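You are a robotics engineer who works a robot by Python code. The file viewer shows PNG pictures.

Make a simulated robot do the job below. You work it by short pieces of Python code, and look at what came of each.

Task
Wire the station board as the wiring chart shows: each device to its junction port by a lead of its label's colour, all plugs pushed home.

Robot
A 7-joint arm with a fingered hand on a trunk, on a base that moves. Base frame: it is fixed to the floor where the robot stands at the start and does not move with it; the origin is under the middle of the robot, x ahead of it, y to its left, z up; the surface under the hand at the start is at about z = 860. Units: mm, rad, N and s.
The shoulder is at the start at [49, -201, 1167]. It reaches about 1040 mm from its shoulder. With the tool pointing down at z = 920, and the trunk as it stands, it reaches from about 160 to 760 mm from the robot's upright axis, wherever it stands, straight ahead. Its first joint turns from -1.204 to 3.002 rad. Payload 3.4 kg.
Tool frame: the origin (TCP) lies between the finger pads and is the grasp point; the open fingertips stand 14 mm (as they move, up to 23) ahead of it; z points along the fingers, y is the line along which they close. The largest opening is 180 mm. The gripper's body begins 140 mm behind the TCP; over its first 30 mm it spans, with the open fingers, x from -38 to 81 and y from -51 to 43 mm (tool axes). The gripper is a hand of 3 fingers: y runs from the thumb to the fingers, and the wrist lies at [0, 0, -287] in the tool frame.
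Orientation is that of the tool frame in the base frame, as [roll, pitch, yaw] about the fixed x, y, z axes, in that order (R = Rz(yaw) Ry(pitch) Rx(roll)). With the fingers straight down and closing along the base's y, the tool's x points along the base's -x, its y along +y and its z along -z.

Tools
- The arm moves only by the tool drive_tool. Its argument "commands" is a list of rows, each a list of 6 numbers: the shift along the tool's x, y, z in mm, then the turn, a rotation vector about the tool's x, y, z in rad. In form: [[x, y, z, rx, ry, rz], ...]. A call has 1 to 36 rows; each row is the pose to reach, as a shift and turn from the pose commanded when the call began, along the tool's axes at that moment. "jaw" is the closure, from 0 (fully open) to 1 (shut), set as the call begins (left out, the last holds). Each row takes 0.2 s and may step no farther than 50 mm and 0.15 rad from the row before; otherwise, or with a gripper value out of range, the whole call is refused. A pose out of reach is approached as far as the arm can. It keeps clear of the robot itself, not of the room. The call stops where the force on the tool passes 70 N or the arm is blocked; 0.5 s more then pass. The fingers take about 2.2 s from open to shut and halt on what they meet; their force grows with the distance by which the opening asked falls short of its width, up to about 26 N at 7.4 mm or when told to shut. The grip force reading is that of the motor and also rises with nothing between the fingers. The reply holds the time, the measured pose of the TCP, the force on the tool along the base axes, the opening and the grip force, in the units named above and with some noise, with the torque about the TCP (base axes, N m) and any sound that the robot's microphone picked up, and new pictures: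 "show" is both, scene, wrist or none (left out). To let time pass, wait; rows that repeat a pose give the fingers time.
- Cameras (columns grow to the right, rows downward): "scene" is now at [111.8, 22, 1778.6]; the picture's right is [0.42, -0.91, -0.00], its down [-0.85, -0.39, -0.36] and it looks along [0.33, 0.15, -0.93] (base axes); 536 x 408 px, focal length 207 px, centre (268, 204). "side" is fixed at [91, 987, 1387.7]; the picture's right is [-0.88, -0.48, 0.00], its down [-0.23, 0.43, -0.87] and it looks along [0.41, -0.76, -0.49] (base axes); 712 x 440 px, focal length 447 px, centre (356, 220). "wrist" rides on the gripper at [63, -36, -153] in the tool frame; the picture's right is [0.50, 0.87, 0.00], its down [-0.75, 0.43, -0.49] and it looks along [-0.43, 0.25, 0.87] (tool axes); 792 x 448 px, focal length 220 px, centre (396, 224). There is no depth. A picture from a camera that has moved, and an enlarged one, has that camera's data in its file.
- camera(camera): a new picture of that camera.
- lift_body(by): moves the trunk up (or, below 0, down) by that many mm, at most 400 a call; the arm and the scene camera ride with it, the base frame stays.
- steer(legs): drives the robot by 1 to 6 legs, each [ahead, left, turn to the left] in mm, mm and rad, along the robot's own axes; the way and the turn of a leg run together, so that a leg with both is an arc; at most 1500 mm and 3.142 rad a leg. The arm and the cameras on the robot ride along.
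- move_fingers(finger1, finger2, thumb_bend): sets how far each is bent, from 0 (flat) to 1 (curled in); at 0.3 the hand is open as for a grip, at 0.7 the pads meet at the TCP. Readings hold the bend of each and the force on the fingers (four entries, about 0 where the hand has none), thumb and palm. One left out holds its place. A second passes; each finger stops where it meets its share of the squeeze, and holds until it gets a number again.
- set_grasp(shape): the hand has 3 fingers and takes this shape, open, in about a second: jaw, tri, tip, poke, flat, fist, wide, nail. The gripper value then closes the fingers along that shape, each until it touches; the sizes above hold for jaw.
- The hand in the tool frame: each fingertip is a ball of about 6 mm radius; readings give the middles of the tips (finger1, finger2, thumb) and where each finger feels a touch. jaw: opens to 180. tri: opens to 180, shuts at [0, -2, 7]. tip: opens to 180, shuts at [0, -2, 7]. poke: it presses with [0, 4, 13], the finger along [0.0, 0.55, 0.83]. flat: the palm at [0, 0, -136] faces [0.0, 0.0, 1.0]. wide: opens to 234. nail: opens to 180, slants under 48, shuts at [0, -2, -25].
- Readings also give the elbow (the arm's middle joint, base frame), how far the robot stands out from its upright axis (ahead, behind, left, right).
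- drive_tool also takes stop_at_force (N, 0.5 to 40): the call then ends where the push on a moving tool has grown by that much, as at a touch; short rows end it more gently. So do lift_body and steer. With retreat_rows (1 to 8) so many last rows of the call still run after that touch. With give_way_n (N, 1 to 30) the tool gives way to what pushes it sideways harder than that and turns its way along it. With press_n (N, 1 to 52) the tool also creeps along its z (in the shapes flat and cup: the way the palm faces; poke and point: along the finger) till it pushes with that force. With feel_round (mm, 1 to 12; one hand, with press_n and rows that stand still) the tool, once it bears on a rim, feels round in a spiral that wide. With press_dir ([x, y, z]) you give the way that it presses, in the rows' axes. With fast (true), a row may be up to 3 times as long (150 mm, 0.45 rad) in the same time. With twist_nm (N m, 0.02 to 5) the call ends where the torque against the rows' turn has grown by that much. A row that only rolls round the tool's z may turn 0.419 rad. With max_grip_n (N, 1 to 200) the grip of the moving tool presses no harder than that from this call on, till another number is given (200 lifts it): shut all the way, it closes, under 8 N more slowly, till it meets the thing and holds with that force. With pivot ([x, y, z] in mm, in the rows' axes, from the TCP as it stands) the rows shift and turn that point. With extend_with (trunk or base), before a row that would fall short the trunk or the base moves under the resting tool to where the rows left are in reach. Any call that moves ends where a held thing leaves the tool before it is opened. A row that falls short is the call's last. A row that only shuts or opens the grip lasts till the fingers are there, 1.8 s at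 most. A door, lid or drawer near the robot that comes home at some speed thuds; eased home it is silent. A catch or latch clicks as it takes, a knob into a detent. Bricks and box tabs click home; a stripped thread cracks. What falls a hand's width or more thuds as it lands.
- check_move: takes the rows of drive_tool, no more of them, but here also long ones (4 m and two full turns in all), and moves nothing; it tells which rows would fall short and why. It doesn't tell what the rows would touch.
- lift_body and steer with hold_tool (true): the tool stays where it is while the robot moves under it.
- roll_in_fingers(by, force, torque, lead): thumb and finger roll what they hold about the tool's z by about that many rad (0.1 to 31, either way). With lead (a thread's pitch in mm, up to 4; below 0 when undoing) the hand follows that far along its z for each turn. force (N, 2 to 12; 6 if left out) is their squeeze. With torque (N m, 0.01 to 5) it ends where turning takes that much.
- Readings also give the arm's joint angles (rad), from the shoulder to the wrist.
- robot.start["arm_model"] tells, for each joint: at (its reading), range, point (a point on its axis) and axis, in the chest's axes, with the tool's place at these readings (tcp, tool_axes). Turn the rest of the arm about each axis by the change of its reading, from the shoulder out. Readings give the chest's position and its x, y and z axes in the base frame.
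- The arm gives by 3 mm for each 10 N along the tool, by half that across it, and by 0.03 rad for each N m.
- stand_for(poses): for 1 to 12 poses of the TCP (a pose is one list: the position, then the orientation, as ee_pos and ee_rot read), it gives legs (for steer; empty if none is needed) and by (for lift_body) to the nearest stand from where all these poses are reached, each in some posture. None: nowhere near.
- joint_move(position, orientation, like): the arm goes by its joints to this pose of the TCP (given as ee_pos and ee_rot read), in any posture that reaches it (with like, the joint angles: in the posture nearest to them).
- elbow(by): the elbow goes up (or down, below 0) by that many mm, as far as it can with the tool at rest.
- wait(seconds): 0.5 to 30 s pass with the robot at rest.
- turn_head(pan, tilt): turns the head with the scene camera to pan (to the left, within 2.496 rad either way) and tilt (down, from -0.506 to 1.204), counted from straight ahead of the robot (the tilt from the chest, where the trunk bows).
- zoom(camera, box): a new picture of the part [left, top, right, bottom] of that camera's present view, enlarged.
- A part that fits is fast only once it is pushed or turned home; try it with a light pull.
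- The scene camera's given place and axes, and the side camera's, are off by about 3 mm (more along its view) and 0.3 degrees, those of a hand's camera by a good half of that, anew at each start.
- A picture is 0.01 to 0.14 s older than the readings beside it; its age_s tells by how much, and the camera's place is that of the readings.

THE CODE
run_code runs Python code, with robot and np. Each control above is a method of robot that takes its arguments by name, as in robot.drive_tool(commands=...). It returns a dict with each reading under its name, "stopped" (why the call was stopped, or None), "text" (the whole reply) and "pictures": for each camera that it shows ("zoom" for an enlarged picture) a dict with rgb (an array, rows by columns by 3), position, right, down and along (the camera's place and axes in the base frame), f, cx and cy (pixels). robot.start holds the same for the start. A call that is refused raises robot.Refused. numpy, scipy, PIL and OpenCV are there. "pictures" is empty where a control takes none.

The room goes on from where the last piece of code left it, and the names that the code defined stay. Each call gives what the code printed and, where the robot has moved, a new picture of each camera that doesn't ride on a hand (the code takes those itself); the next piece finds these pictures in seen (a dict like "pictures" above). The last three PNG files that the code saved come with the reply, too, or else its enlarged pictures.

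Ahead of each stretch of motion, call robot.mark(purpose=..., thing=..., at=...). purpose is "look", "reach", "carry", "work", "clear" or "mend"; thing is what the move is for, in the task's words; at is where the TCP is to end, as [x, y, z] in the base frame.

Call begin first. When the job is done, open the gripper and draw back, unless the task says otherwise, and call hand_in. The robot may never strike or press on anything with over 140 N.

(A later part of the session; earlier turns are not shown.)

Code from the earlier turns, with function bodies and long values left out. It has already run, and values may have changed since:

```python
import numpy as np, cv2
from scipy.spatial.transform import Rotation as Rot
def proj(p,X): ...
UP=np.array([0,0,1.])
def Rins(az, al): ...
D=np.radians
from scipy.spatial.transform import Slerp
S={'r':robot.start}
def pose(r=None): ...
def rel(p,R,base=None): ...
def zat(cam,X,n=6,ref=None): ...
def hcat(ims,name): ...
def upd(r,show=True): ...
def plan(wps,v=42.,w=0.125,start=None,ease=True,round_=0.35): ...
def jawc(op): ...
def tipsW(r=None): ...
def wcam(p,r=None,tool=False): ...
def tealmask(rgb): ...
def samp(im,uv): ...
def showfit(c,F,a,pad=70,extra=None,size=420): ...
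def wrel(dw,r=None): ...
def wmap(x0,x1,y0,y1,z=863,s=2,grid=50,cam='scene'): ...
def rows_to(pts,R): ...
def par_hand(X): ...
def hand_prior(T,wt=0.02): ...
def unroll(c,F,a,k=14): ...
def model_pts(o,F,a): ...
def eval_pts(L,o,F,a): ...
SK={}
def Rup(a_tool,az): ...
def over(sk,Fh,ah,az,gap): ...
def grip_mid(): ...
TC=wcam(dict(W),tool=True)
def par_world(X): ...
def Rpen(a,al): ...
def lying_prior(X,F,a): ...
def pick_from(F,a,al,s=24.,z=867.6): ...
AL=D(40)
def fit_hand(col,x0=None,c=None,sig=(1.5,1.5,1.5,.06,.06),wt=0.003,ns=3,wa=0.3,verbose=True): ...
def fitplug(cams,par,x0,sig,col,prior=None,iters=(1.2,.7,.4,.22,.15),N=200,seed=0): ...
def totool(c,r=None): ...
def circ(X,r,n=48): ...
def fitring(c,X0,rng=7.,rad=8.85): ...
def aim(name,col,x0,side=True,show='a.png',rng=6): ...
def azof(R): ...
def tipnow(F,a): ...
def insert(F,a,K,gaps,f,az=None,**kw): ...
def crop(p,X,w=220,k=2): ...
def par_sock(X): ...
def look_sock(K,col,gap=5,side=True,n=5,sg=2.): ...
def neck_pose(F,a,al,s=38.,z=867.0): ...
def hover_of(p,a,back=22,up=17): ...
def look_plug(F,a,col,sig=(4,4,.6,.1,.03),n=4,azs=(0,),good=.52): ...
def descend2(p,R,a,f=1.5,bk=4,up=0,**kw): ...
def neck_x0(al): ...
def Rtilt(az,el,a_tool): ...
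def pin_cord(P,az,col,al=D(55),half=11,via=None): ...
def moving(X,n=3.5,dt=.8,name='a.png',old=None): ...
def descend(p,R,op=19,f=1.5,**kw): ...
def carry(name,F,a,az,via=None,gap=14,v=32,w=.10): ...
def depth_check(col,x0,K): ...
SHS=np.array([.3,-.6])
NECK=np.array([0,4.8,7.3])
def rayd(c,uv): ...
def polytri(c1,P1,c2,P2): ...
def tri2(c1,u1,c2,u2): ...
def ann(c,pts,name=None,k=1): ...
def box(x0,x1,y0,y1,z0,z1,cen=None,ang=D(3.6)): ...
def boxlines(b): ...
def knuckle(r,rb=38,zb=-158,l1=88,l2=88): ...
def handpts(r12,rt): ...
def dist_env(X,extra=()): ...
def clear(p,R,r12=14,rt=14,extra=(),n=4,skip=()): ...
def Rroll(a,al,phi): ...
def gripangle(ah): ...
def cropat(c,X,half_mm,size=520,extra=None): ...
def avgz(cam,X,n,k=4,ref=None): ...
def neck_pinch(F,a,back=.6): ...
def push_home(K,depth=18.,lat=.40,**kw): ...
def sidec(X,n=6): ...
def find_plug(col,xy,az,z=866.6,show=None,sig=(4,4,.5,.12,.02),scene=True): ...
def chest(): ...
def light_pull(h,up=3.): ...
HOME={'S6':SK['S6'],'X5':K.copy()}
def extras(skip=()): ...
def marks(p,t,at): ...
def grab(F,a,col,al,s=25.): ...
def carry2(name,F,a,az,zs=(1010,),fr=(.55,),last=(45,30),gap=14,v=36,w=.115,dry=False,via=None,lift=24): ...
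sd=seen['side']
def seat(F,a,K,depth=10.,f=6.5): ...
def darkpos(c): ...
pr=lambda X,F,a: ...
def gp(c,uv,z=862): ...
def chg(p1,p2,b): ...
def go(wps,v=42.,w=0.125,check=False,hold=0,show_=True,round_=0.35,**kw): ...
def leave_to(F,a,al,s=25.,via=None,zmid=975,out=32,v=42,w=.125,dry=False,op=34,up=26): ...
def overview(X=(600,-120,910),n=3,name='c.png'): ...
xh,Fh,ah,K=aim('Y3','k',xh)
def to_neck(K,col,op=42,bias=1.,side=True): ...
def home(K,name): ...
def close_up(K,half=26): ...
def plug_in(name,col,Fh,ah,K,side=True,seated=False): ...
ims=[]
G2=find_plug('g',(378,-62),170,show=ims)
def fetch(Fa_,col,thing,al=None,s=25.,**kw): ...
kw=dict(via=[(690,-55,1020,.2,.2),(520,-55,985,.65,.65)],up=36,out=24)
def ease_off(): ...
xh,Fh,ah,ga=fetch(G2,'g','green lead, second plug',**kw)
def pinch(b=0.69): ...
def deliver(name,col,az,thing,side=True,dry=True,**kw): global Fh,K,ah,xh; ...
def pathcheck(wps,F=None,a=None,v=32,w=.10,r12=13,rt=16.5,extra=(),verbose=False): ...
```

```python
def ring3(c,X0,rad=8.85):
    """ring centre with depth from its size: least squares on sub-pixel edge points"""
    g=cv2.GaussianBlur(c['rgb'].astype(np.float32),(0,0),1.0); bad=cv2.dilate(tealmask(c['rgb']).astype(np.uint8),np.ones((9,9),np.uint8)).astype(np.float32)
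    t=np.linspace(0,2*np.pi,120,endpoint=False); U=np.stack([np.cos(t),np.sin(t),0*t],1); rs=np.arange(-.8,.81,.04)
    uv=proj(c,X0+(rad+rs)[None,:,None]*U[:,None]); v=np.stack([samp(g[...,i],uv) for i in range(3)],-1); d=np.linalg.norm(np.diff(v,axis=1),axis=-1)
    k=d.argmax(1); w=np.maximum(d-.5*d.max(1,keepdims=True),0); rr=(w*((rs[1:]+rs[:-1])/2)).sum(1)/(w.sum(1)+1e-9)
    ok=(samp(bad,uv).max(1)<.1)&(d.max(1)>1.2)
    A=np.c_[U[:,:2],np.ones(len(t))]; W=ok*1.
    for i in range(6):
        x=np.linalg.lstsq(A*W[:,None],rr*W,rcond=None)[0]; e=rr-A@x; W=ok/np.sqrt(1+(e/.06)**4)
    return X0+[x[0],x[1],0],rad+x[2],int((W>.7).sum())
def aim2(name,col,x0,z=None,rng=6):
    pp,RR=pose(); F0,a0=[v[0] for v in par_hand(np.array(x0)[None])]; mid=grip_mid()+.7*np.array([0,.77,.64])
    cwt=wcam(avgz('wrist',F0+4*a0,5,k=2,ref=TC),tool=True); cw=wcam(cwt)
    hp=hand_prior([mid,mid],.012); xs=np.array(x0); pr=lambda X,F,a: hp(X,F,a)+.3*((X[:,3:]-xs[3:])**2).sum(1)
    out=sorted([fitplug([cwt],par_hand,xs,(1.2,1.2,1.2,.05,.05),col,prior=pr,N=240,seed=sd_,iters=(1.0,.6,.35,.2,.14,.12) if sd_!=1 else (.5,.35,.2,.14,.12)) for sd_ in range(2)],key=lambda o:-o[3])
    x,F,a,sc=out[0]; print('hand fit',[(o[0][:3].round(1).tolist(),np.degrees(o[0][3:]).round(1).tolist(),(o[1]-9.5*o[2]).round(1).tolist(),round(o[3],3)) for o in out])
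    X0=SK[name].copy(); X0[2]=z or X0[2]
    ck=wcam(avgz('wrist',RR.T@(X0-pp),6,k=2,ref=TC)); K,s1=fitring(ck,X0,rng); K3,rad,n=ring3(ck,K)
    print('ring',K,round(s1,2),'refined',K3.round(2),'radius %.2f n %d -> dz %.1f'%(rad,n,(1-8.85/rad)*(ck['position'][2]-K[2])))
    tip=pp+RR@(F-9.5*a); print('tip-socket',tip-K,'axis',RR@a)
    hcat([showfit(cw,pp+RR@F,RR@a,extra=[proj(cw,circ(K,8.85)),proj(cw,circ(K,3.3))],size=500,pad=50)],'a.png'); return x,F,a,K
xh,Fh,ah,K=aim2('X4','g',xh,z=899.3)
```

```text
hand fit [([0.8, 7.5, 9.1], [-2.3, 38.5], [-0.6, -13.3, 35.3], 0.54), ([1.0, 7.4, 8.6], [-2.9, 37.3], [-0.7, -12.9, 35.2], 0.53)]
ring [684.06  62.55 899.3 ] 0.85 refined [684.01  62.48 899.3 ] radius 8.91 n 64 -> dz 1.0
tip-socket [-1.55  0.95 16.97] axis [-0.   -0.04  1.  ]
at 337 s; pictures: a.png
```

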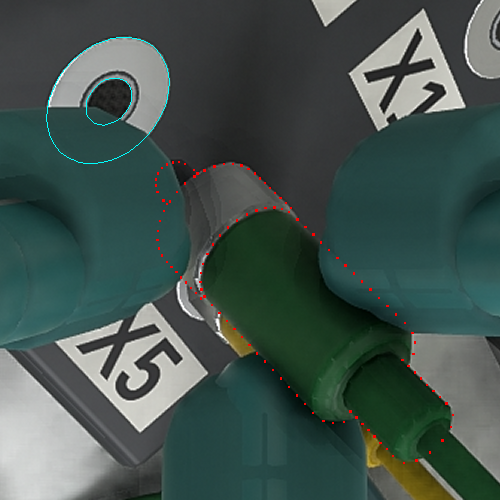

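```python
K=np.array([684.1,63.1,899.6])
ok=plug_in('X4','g',Fh,ah,K,side=False)
pc=overview((620,-20,910))
```

```text
t 339.7 stop: stopped in row 10: the force on the tool changed by as much as was asked; the commanded pose now lies on the row's line, as far along as the tool got | p [677.4, 74.7, 927.3] F [-0.2, -0.1, -1.6] M [0.04, 0.01, -0.03] open 10.3 grip 4.5 
   ff [4.2, 4.3, 0.0, 0.0, 0.1, 0.0] tips [[8.9, 8.0, 8.5], [-7.6, 6.9, 8.1], [0.6, -15.9, 6.3]] q [1.433, -0.147, -1.983, 1.351, 1.098, -1.705, 2.583]
   >> ['touch: [[7.4, 7.3, 10.1], [-7.2, 7.1, 8.2], -]', "joints allow a turn about the tool's z of: [1.222, -5.585]", "stopped in row 10: the force on the tool changed by as much as was asked; the commanded pose now lies on the row's line, as far along as the tool got"]
tip-socket (rigid) [ 0.69  2.51 -8.17]
in socket: face-K [0.56 0.26 4.19] axis [-0.    0.02  1.  ] sc 0.55 [ 0.12 -0.62]
grip (19.3, 16.5)
NOT SEATED?
at 340 s; pictures: scene, side, a.png, c.png
```

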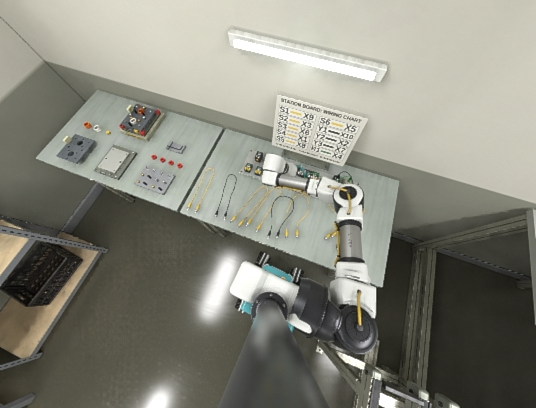

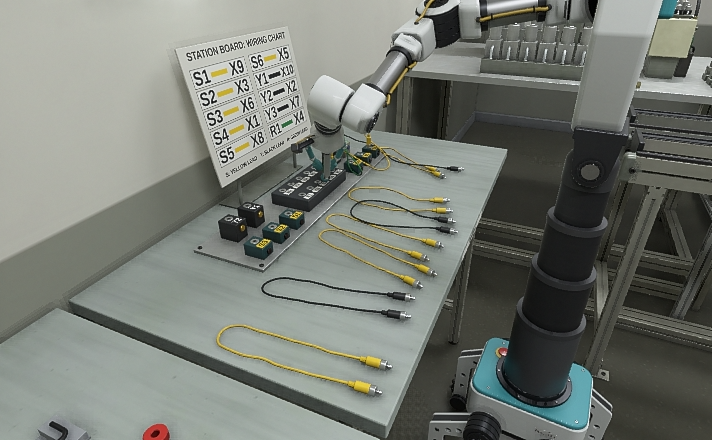

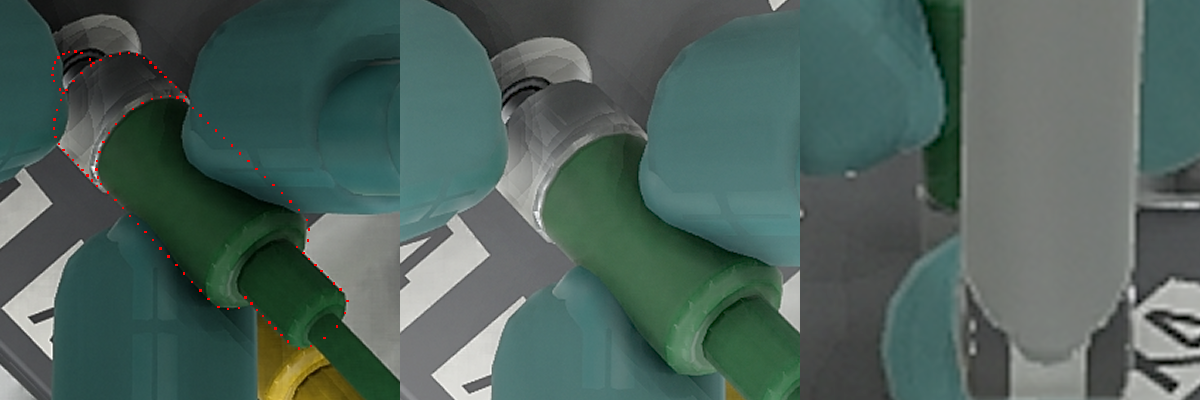

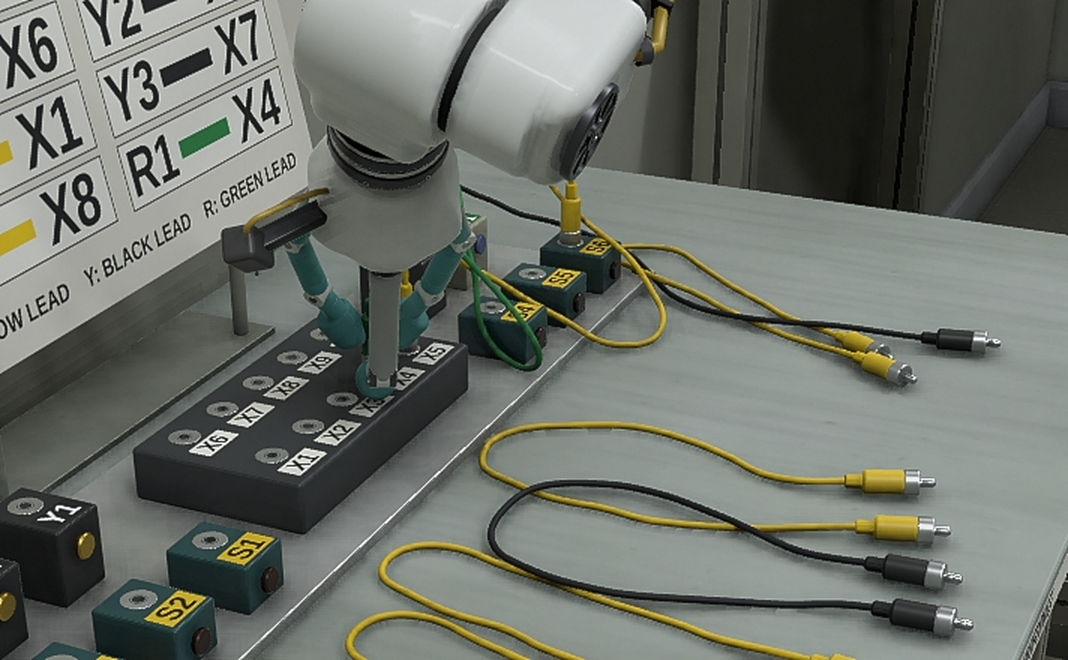

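```python
ok=plug_in('X4','g',Fh,ah,K,side=False,seated=True)
pc=overview((620,-20,910))
```

```text
t 341.1 stop: None | p [679.3, 67.4, 949.6] F [0.1, 0.1, -0.1] M [0.01, 0.03, -0.01] open 41.7 grip 0.0 
   ff [0.0, 0.0, 0.1, 0.1, 0.0, 0.0] tips [[23.5, 14.9, 7.3], [-24.3, 14.6, 8.1], [0.1, -28.9, 6.8]] q [1.463, -0.12, -1.955, 1.396, 1.108, -1.735, 2.578]
   >> ["joints allow a turn about the tool's z of: [0.698, -5.585]"]
in socket: face-K [ 0.4  -0.14  6.39] axis [-0.01  0.04  1.  ] sc 0.56 [-0.4  -0.88]
neck error (tool) [ 2.09 -4.31  0.42] world [ 0.06  3.81 -2.95]
t 341.8 stop: None | p [679.8, 70.3, 946.1] F [0.1, 0.3, -0.3] M [0.01, -0.02, -0.01] open 41.6 grip 0.1 
   ff [0.0, 0.0, 0.0, 0.0, 0.0, 0.0] tips [[23.5, 14.9, 7.3], [-24.3, 14.6, 8.1], [0.1, -28.9, 6.8]] q [1.457, -0.131, -1.957, 1.377, 1.105, -1.731, 2.573]
   >> ["joints allow a turn about the tool's z of: [0.698, -5.585]"]
t 343.1 stop: None | p [679.9, 70.3, 946.4] F [0.4, -0.3, 1.8] M [0.02, 0.0, 0.01] open 17.0 grip 3.7 
   ff [3.4, 3.5, 0.1, 0.0, 0.1, 0.1] tips [[7.8, 2.8, 7.0], [-8.9, 4.0, 6.6], [0.1, -28.9, 6.8]] q [1.457, -0.131, -1.957, 1.377, 1.105, -1.731, 2.573]
   >> ['mean force: [0.18, 0.05, 0.29]', 'touch: [[4.4, 3.0, 6.7], [-4.1, 2.7, 7.4], -]']
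mid-neck [-0.7  -0.04 -0.46]
t 345.4 stop: None | p [676.9, 74.6, 929.0] F [2.9, -4.1, 5.0] M [-0.03, -0.01, 0.0] open 21.7 grip 4.8 
   ff [4.8, 3.6, 0.0, 0.0, 0.9, 0.0] tips [[2.6, 10.0, 7.5], [-4.9, 9.6, 7.0], [0.2, -27.1, 7.1]] q [1.424, -0.152, -1.972, 1.337, 1.087, -1.717, 2.574]
   >> ['touch: [[0.6, 6.2, 6.1], [-3.2, 6.4, 5.6], [-3.6, -29.0, 14.1]]', "joints allow a turn about the tool's z of: [1.222, -5.585]"]
height 43.6 tips-K [-1.3   0.78 29.86] thumb [-15.71  25.84   6.89]
t 346.8 stop: None | p [677.8, 74.0, 927.2] F [0.1, -3.6, 10.3] M [-0.02, 0.08, 0.0] open 20.5 grip 8.0 
   ff [5.2, 5.6, 0.1, 0.0, 4.8, 0.0] tips [[2.2, 10.3, 6.3], [-5.1, 11.1, 6.8], [-0.3, -23.8, 6.9]] q [1.417, -0.157, -1.974, 1.321, 1.086, -1.712, 2.566]
   >> ['touch: [[0.1, 9.3, 5.4], [-2.5, 8.2, 6.0], [-3.8, -25.4, 13.8]]', "joints allow a turn about the tool's z of: [1.222, -5.585]"]
tips-K [-0.52 -0.22 29.16]
t 348.0 stop: None | p [678.1, 75.2, 925.3] F [0.2, -5.3, 13.4] M [-0.04, 0.08, -0.04] open 19.9 grip 10.3 
   ff [6.1, 6.6, 0.0, 0.0, 7.7, 0.0] tips [[1.6, 13.2, 6.8], [-5.0, 12.6, 7.0], [0.0, -21.7, 5.8]] q [1.41, -0.166, -1.976, 1.307, 1.082, -1.71, 2.562]
   >> ['touch: [[-0.2, 11.2, 6.1], [-2.1, 10.2, 7.2], [-4.1, -23.0, 12.7]]', "joints allow a turn about the tool's z of: [1.222, -5.585]"]
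tips-K [ 0.61 -0.79 28.36]
X4 NO SNAP
at 348 s; pictures: scene, side, a.png, c.png
```

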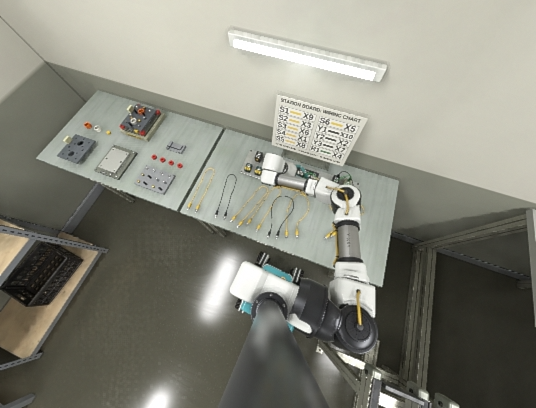

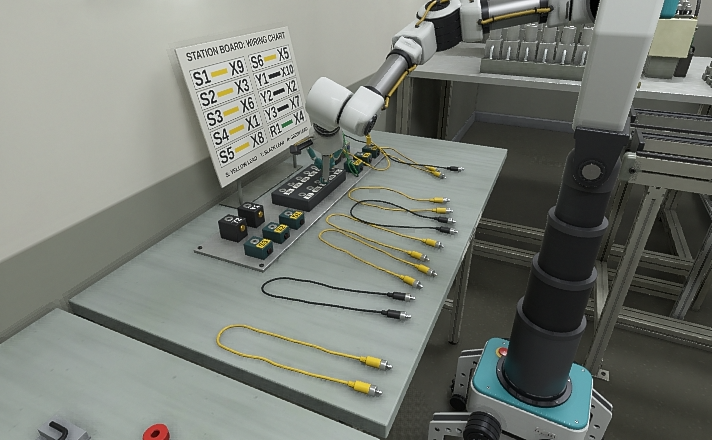

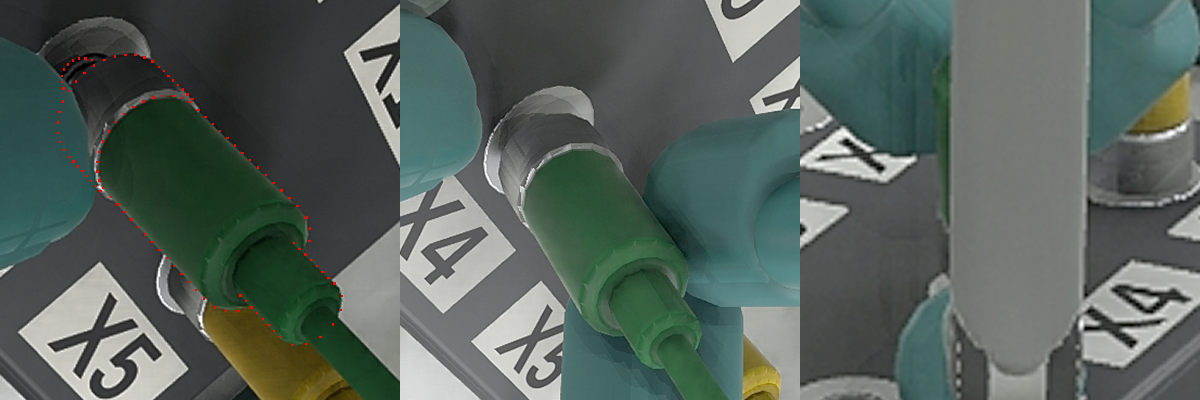

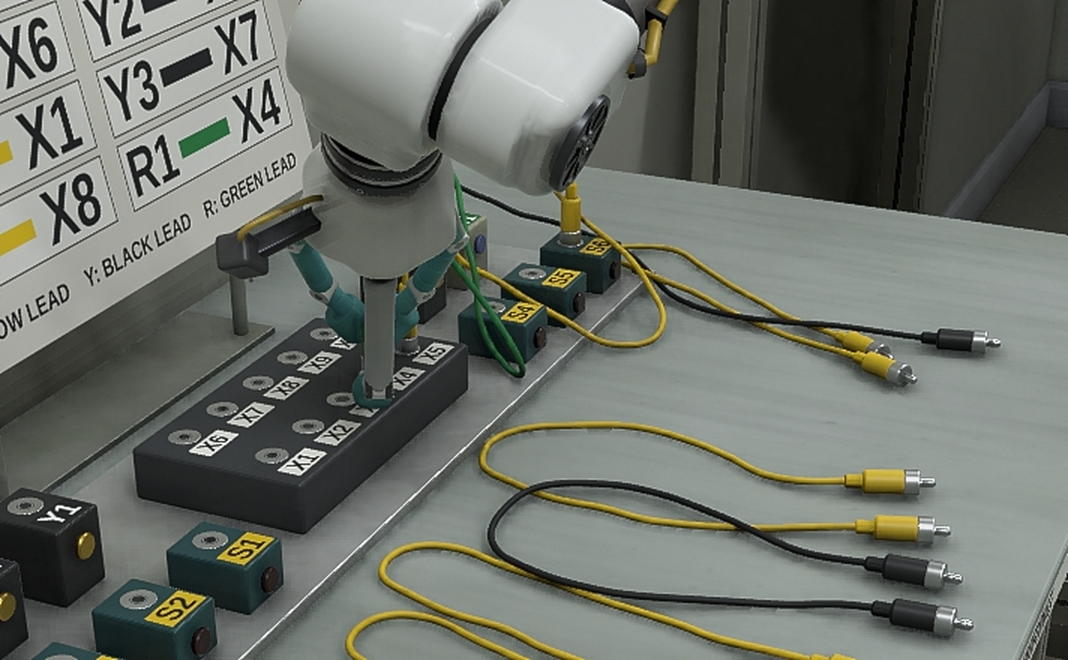

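```python
pp,RR=pose(); h=-RR[:,1].copy(); h[2]=0; h/=np.linalg.norm(h)
marks('mend','green plug in X4',K+UP*44-RR@NECK)
u=.62*S['r']['force'][2]; tg=K+UP*43.5+h*1.-RR@NECK; dl=tg-pp+UP*u; print(dl)
r=upd(robot.drive_tool(commands=[wrel(-h*1.5+UP*5),wrel(-h*3+UP*11),wrel(dl*[.8,.8,.72]),wrel(dl*[1,1,.93]),wrel(dl)],jaw=jawc(42),max_grip_n=10))
F,a,ims=look_sock(K,'g',gap=4.5,side=False,sg=2); pp,RR=pose(); e=RR.T@(F+38*a-pp)-NECK; print('neck error (tool)',e,'world',RR@e)
hcat(ims+close_up(K),'a.png')
```

```text
[ 0.69 -4.44 28.78]
t 349.5 stop: None | p [678.0, 74.5, 948.1] F [0.8, 0.3, 0.2] M [-0.05, 0.0, -0.04] open 43.6 grip 0.2 
   ff [0.1, 0.0, 0.0, 0.0, 0.1, 0.0] tips [[24.0, 14.5, 6.9], [-23.9, 14.1, 6.1], [-0.1, -27.6, 7.1]] q [1.452, -0.138, -1.951, 1.37, 1.107, -1.735, 2.573]
   >> ["joints allow a turn about the tool's z of: [0.698, -5.585]"]
in socket: face-K [-0.51  0.03  3.99] axis [-0.05  0.04  1.  ] sc 0.55 [ 0.45 -0.22]
neck error (tool) [-2.89 -0.83  4.17] world [-1.16 -3.17 -3.88]
at 350 s; pictures: scene, side, a.png
```

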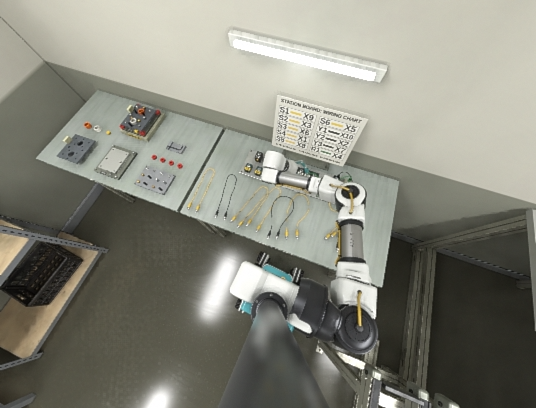

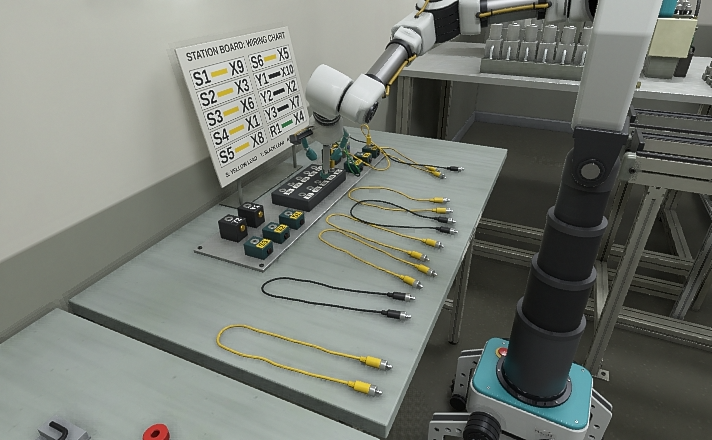

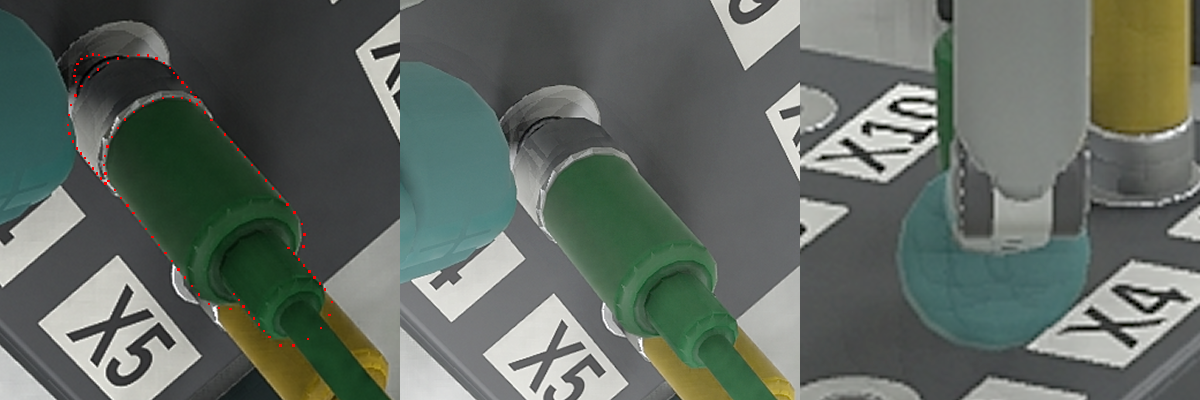

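```python
def par_pin(X):
    # X: offset of the axis at the socket's top (x,y), gap, tilt x, tilt y
    a=np.c_[X[:,3],X[:,4],np.ones(len(X))]; a/=np.linalg.norm(a,axis=1)[:,None]; return S['K']+np.c_[X[:,:2],0*X[:,0]]+X[:,2:3]*a,a
def look_sock2(K,col,gap=6.5,side=False,starts=((0,0),(.13,0),(-.13,0)),verbose=True):
    pp,RR=pose(); S['K']=K; cw=wcam(avgz('wrist',RR.T@(K+UP*20-pp),5,k=2,ref=TC)); cams=[cw]
    v=cw['position']-K; v[2]=0; v/=np.linalg.norm(v); n=np.cross(UP,v)
    pr=lambda X,F,a: .012*(X[:,:2]**2).sum(1)+.05*(X[:,3:5]**2).sum(1)+.002*((X[:,5:]-SHS)**2).sum(1)+.0008*(X[:,2]-gap)**2
    if side: cs=zat('side',K+UP*20,6,ref=sd); cs['shift']=5; cams.append(cs)
    out=[]
    for i,(t1,t2) in enumerate(starts):
        t=v*t1+n*t2; out.append(fitplug(cams,par_pin,[0,0,gap,t[0],t[1],*SHS],[.7,.7,1.2,.05,.05,.7,.7],col,prior=pr,N=200,seed=i,iters=(.8,.5,.3,.2,.14,.12)))
    out.sort(key=lambda o:-o[3]); x,F,a,sc=out[0]
    if verbose:
        for o in out: print('  off',o[0][:2].round(1),'gap %.1f tilt'%o[0][2],np.degrees(o[0][3:5]).round(1),'neck-K',(o[1]+38*o[2]-K).round(1),'sc %.3f'%o[3])
    ims=[showfit(cw,F,a,size=500)]+([showfit(cs,F+x[5]*cs['right']+x[6]*cs['down'],a,size=500)] if side else [])
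    return F,a,ims
F,a,ims=look_sock2(K,'g',gap=5.5,starts=((0,0),(.13,0),(.25,0),(-.13,0)))
pp,RR=pose(); e=RR.T@(F+38*a-pp)-NECK; print('neck error (tool)',e,'world',RR@e)
c2=zat('scene',K+UP*20,6)
hcat(ims+[cropat(c2,K+UP*20,60,500)],'a.png')
```

```text
off [-0.2  0. ] gap 5.8 tilt [-3.8  6.9] neck-K [-3.1  5.2 43.4] sc 0.588
  off [-0.3 -0. ] gap 4.8 tilt [-3.4  4.5] neck-K [-2.8  3.4 42.5] sc 0.570
  off [-0.2 -0.1] gap 4.7 tilt [-3.5  4.8] neck-K [-2.8  3.4 42.5] sc 0.568
  off [-0.3 -0. ] gap 4.5 tilt [-3.2  3.9] neck-K [-2.7  2.9 42.3] sc 0.564
neck error (tool) [-1.18 -2.64  0.87] world [-1.76  0.63 -2.37]
at 350 s; pictures: a.png
```

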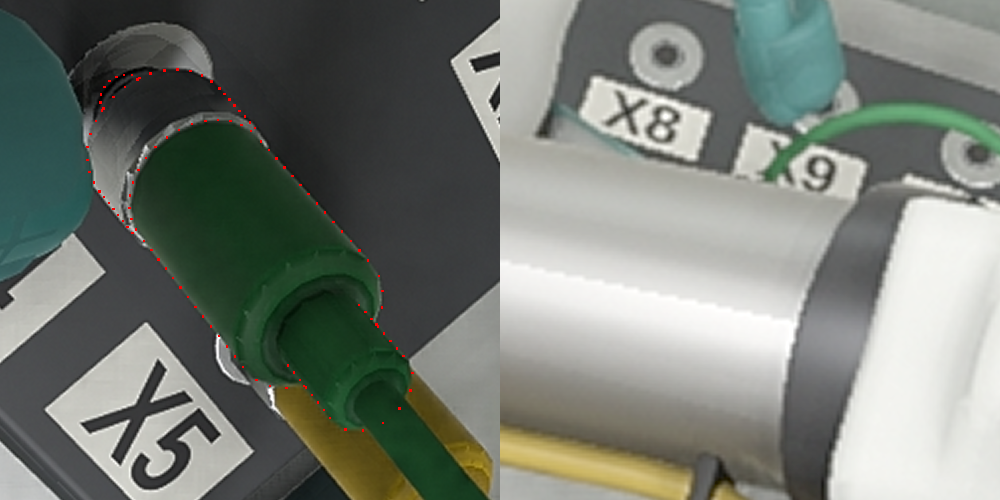

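```python
def neck_pinch(F,a,back=-.3):
    pp,RR=pose(); h=-RR[:,1].copy(); h[2]=0; h/=np.linalg.norm(h); e=F+37.7*a-h*back-(pp+RR@NECK)
    if np.linalg.norm(e)>1.5: upd(robot.drive_tool(commands=[wrel(e*.6),wrel(e)]))
    r=upd(robot.move_fingers(finger1=0.71,finger2=0.71)); T=tipsW(); print('mid-neck',(T[0]+T[1])/2-(F+37.7*a),'angle',gripangle(np.array([0,.66,-.75]))); return r
def tipstate(K):
    pp,RR=pose(); h=-RR[:,1].copy(); h[2]=0; h/=np.linalg.norm(h); T=tipsW(); m=(T[0]+T[1])/2-K; t=np.array(S['r']['fingertips'])
    print('   neck toward thumb %.1f, along x %.1f, height %.1f, gap %.1f, Fz %.1f, Fh %.1f, angle'%(m@h,m@RR[:,0],m[2],t[0,0]-t[1,0],S['r']['force'][2],np.array(S['r']['force'])@h),gripangle(np.array([0,.66,-.75])))
    return m,h,t[0,0]-t[1,0]
r=neck_pinch(F,a)
m,h,g=tipstate(K)
if 14<g<21:
    marks('work','push green plug home in X4',pose()[0]-UP*12)
    e=-m-h*.8; e[2]=0
    r=upd(robot.drive_tool(commands=[wrel(e*.5-UP*.5),wrel(e-UP*1.5),wrel(e-UP*4),wrel(e+h*.8-UP*6.5),wrel(e+h*1.8-UP*9)],stop_at_force=14,max_grip_n=14)); tipstate(K)
hcat(close_up(K),'a.png')
```

```text
t 350.4 stop: None | p [675.4, 73.6, 944.8] F [0.2, 0.1, -0.7] M [0.0, -0.02, -0.01] open 43.2 grip 0.1 
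   ff [0.1, 0.0, 0.0, 0.0, 0.0, 0.0] tips [[24.0, 14.5, 6.9], [-23.9, 14.1, 6.1], [-0.1, -27.6, 7.1]] q [1.447, -0.14, -1.955, 1.372, 1.103, -1.737, 2.578]
   >> ["joints allow a turn about the tool's z of: [0.698, -5.585]"]
t 351.7 stop: None | p [675.4, 73.7, 945.3] F [0.8, 0.1, 1.0] M [0.0, -0.02, -0.03] open 18.1 grip 3.4 
   ff [3.2, 3.2, 0.1, 0.0, 0.1, 0.0] tips [[9.3, 4.5, 6.8], [-8.4, 3.7, 7.1], [-0.1, -27.6, 7.1]] q [1.447, -0.14, -1.955, 1.372, 1.103, -1.737, 2.578]
   >> ['mean force: [0.04, -0.13, 0.16]', 'touch: [[5.0, 2.6, 6.7], [-3.6, 2.0, 8.4], -]']
mid-neck [-0.92 -0.52 -0.26] angle (-11.9, 17.7)
   neck toward thumb 6.1, along x 1.0, height 42.9, gap 17.7, Fz 1.0, Fh -0.3, angle (-11.9, 17.7)
t 353.1 stop: None | p [677.9, 69.5, 940.3] F [0.1, -0.2, 9.2] M [-0.07, -0.06, -0.01] open 22.2 grip 10.0 
   ff [9.1, 10.4, 0.0, 0.1, 0.0, 0.1] tips [[7.7, 8.8, 8.1], [-7.9, 8.1, 7.6], [-0.1, -27.6, 7.1]] q [1.436, -0.138, -1.962, 1.356, 1.091, -1.728, 2.569]
   >> ['touch: [[4.4, 7.7, 8.0], [-3.6, 6.6, 6.4], -]', "joints allow a turn about the tool's z of: [1.222, -5.585]"]
   neck toward thumb -2.8, along x -0.0, height 39.9, gap 15.6, Fz 9.2, Fh -0.2, angle (-20.3, 15.6)
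at 353 s; pictures: scene, side, a.png
```

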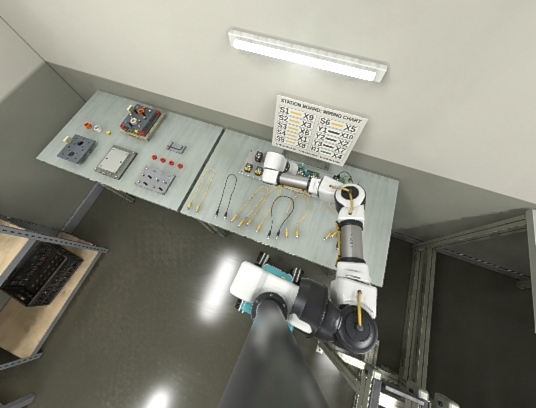

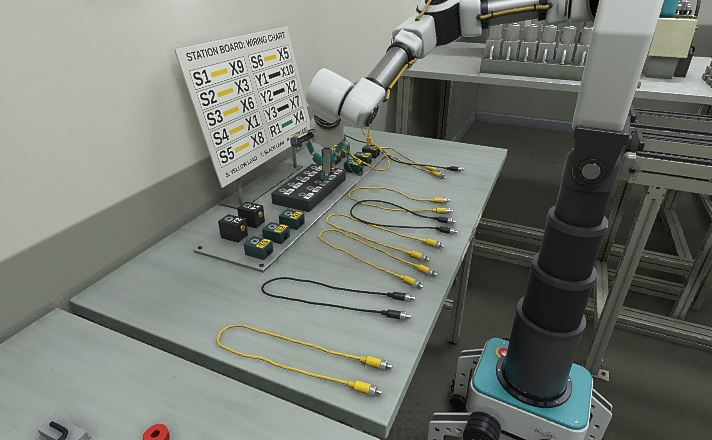

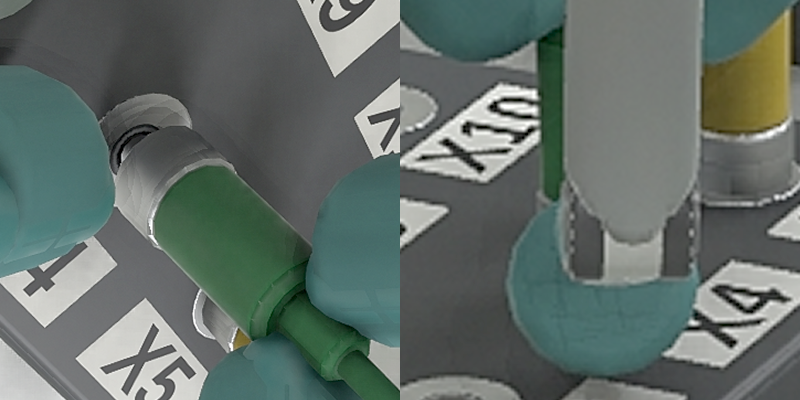

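```python
def push_more(K,d=7.,aim_=-1.5):
    m,h,g=tipstate(K); e=(-m+h*aim_)*.7; e[2]=0
    r=upd(robot.drive_tool(commands=[wrel(e*k+h*.4*d*j-UP*d*j) for k,j in((.5,.2),(1,.45),(1,.72),(1,1))],stop_at_force=14)); return r
r=push_more(K); m,h,g=tipstate(K)
if 'snap' not in r['text'] and g>13 and r['force'][2]>10:
    r=push_more(K,5.5); m,h,g=tipstate(K)
hcat(close_up(K),'a.png')
```

```text
neck toward thumb -2.8, along x -0.0, height 39.9, gap 15.6, Fz 9.2, Fh -0.2, angle (-20.3, 15.6)
t 354.6 stop: None | p [678.8, 74.5, 933.8] F [-1.5, -0.4, 12.1] M [-0.13, -0.06, -0.04] open 24.5 grip 8.4 
   ff [7.9, 9.8, 0.0, 0.0, 0.0, 0.0] tips [[6.9, 10.9, 7.9], [-8.3, 10.5, 6.8], [-0.1, -27.6, 7.1]] q [1.422, -0.152, -1.967, 1.335, 1.084, -1.721, 2.569]
   >> ['touch: [[4.2, 9.6, 8.1], [-4.0, 9.3, 8.9], -]', "joints allow a turn about the tool's z of: [1.222, -5.585]", 'heard: snap']
   neck toward thumb -0.5, along x 2.7, height 35.2, gap 15.2, Fz 12.1, Fh 0.5, angle (-2.9, 15.2)
at 355 s; pictures: scene, side, a.png
```

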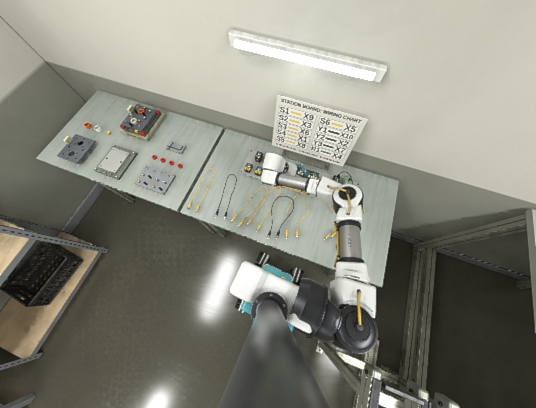

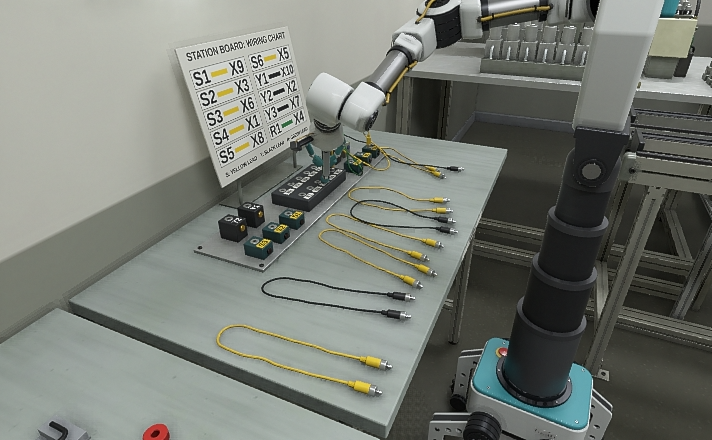

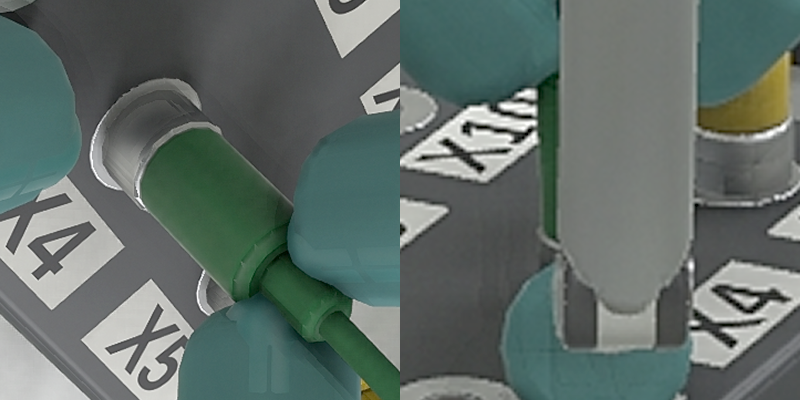

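```python
HOME['X4']=K.copy()
def home(K,name):
    marks('work','push plug home in '+name,pose()[0]-UP*12)
    m,h,g=tipstate(K); d0=max(m[2]-43.,0); e=-m-h*.3; e[2]=0
    rows=([wrel(e*.5-UP*.5)] if np.linalg.norm(e)>2.5 else [])+[wrel(e-UP*(d0+1.5)),wrel(e-UP*(d0+4)),wrel(e+h*1.-UP*(d0+6.5)),wrel(e+h*2.2-UP*(d0+9.5))]
    r=upd(robot.drive_tool(commands=rows,stop_at_force=16,max_grip_n=14)); sn='snap' in r['text']
    for d in (7.5,5.5,4.5):
        if sn: break
        t=np.array(r['fingertips'])
        if t[0,0]-t[1,0]<13 or r['force'][2]<4 or r['force'][2]>27 or r['finger forces'][4]>2: break
        r=push_more(K,d); sn='snap' in r['text']
    tipstate(K)
    if sn: HOME[name]=K.copy()
    print(name,'SNAP' if sn else 'NO SNAP'); return sn
wmap(330,780,-400,50,z=864,s=2,grid=50,cam='scene').save('m1.png')
wmap(330,780,-400,50,z=863,s=2,grid=50,cam='side').save('m2.png')
```

```text
at 355 s; pictures: m1.png, m2.png
```

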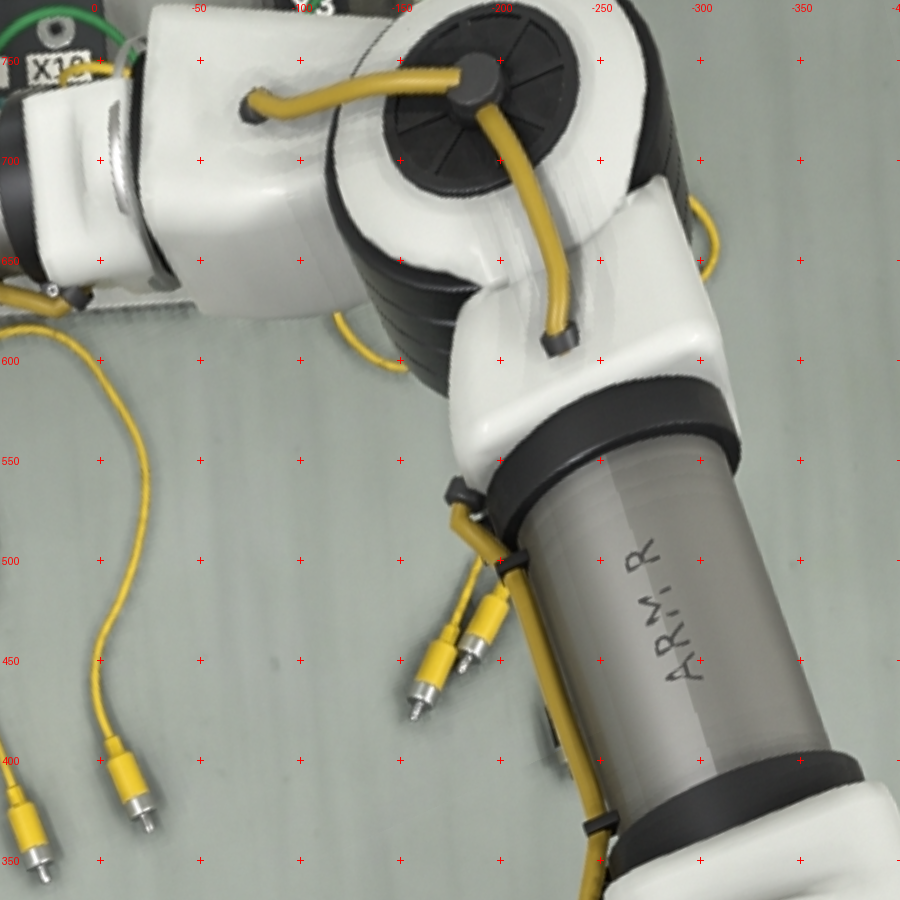

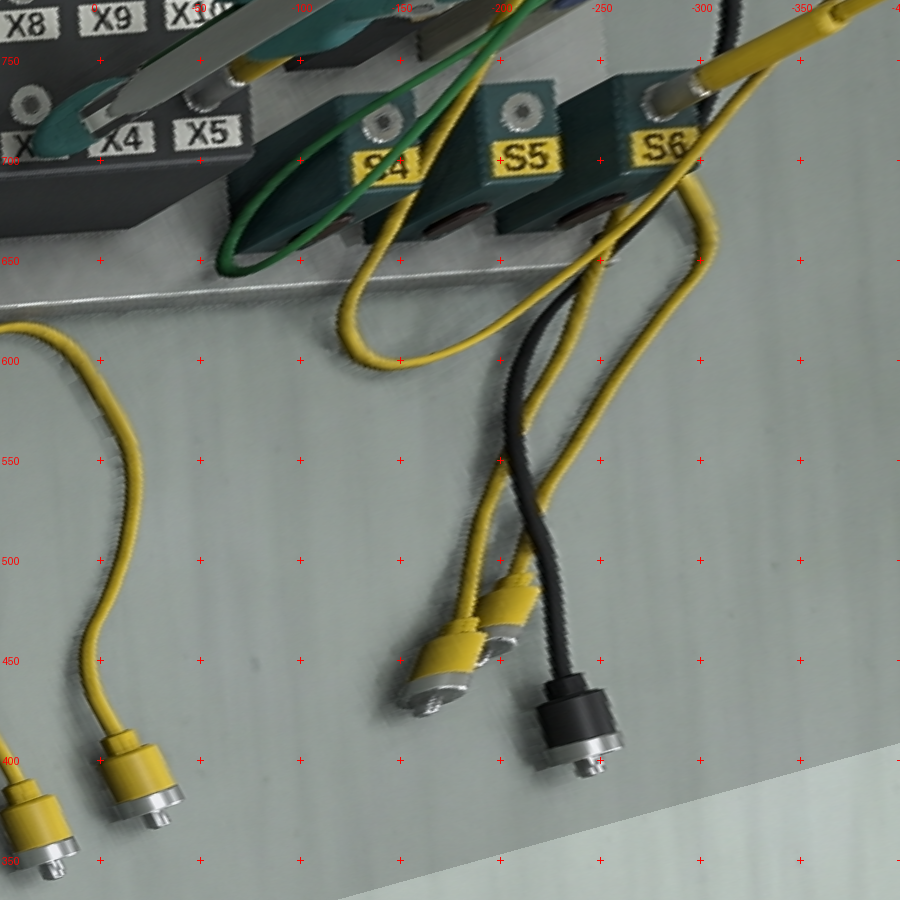

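```python
marks('clear','plug in X4',pose()[0]+UP*8); r=ease_off()
Rv=Rins(D(185),D(4)); A=np.array([621,-256,875.0]); B=np.array([566,-334,875.0])
pp,RR=pose(); hh=-RR[:,1].copy(); hh[2]=0; hh/=np.linalg.norm(hh)
Rm=Slerp([0,1],Rot.from_matrix([RR,Rv]))([.03,.5,.95]).as_matrix()
marks('mend','loose yellow lead: part its two plugs',B)
r=go([(pp+UP*7,RR),(pp+hh*30+UP*28,Rm[0]),(np.array([600,20,995.]),Rm[1])],jaw=jawc(34),max_grip_n=10,round_=.25)
r=go([(np.array([585,-215,975.]),Rm[2]),(A+[0,0,40],Rv),(A+UP*12,Rv)],jaw=jawc(4))
pp,RR=pose(); cw=wcam(zat('wrist',RR.T@(np.array([615,-255,862])-pp),3,ref=TC))
im=ann(cw,[circ(np.array([pp[0],pp[1],862.]),12)]); im.save('a.png'); pc=overview((600,-200,900))
```

```text
t 356.2 stop: None | p [680.9, 72.1, 939.0] F [0.5, -0.9, 0.1] M [0.01, 0.0, 0.0] open 18.2 grip 5.5 
   ff [5.3, 4.8, 0.0, 0.0, 0.1, 0.1] tips [[6.4, 4.9, 6.4], [-8.8, 4.0, 7.5], [-0.1, -27.6, 7.1]] q [1.449, -0.138, -1.965, 1.363, 1.107, -1.719, 2.571]
   >> ['touch: [[2.4, 3.8, 7.3], [-5.7, 3.1, 6.7], -]', "joints allow a turn about the tool's z of: [1.222, -5.585]"]
t 358.2 stop: None | p [598.6, 19.5, 996.9] F [-0.6, 0.7, 0.1] M [-0.03, -0.05, 0.0] open 33.5 grip 0.0 
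   ff [0.1, 0.0, 0.1, 0.1, 0.1, 0.1] tips [[19.5, 11.6, 8.1], [-21.0, 12.6, 7.7], [0.6, -23.5, 7.7]] q [1.588, 0.281, -1.827, 2.007, 1.196, -1.609, 2.196]
   >> ["joints allow a turn about the tool's z of: [1.047, -5.236]"]
t 360.8 stop: None | p [620.0, -256.4, 887.8] F [0.2, -0.1, -0.8] M [-0.01, 0.01, 0.0] open 3.9 grip 0.1 
   ff [0.0, 0.0, 0.0, 0.1, 0.1, 0.0] tips [[7.3, 3.8, 7.2], [-6.6, 4.3, 7.0], [-0.3, -8.3, 7.0]] q [1.503, 0.918, -1.936, 1.915, 1.311, -1.152, 0.984]
   >> ["joints allow a turn about the tool's z of: [2.094, -4.014]"]
at 361 s; pictures: scene, side, a.png, c.png
```

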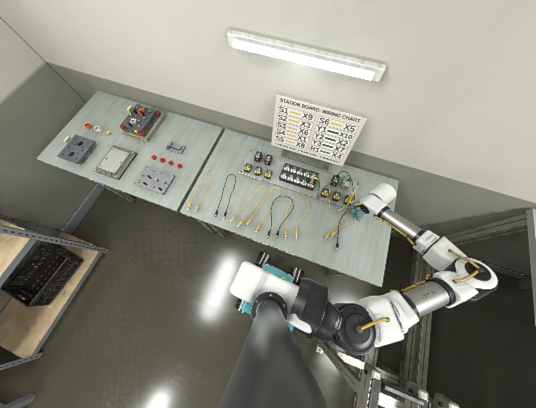

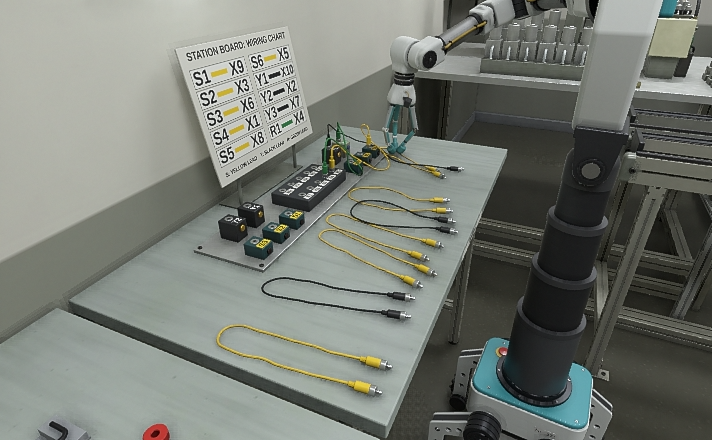

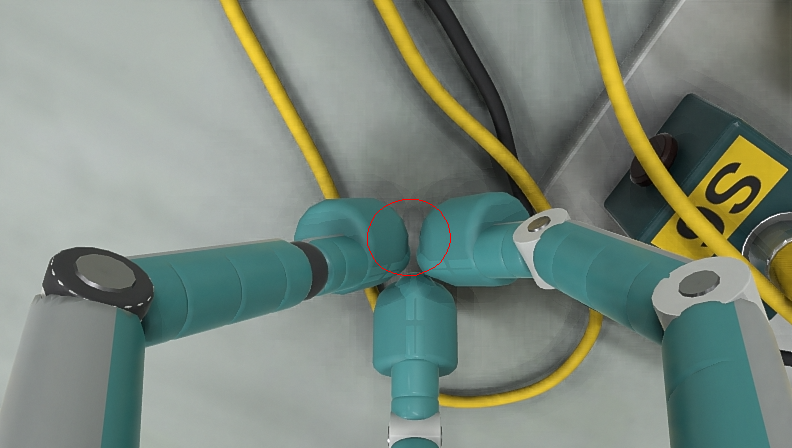

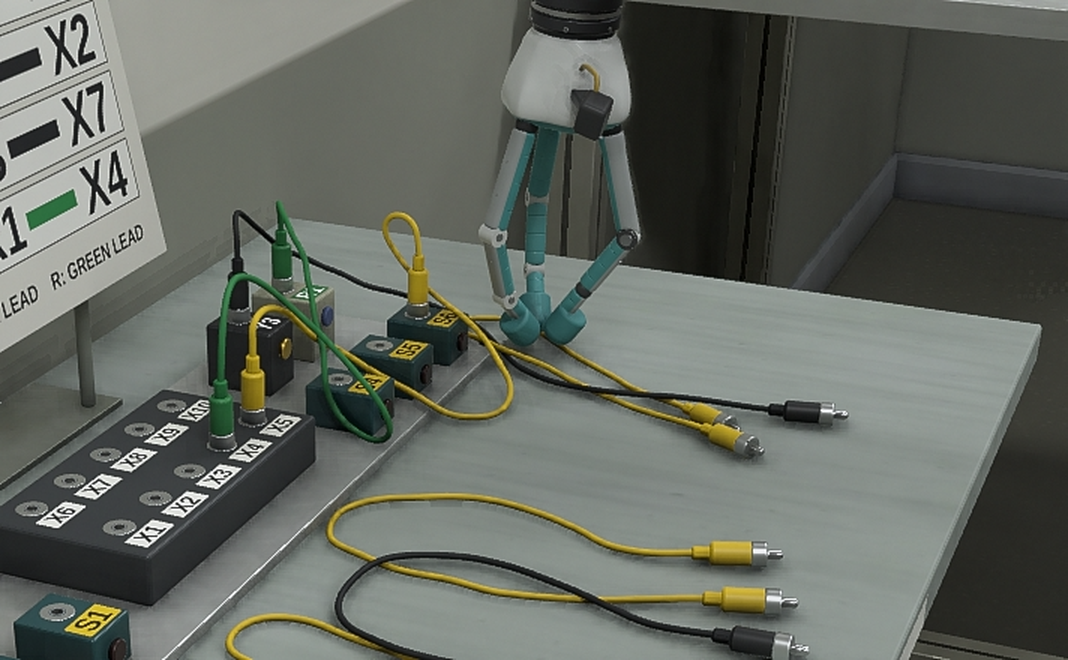

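```python
pp,RR=pose(); A=np.array([622,-253,875.6]); B=np.array([566,-334,875.6])
pl=[(A+UP*6,RR),(A+UP*1.5,RR),(A,RR)]+[(A+(B-A)*k,RR) for k in(.1,.27,.46,.65,.83,.95,1)]
r=upd(robot.drive_tool(commands=[[float(x) for x in rel(*q_)] for q_ in pl]))
pc=overview((600,-200,900))
```

```text
t 363.6 stop: None | p [567.3, -333.6, 874.8] F [0.1, 1.4, 2.4] M [0.0, 0.02, 0.01] open 2.7 grip 0.1 
   ff [0.0, 0.1, 0.0, 0.0, 0.0, 0.0] tips [[7.3, 3.8, 7.2], [-8.0, 4.2, 7.4], [0.6, -7.9, 6.5]] q [1.468, 1.138, -1.95, 2.025, 1.243, -1.126, 0.892]
   >> ["joints allow a turn about the tool's z of: [2.094, -3.84]"]
at 364 s; pictures: scene, side, c.png
```

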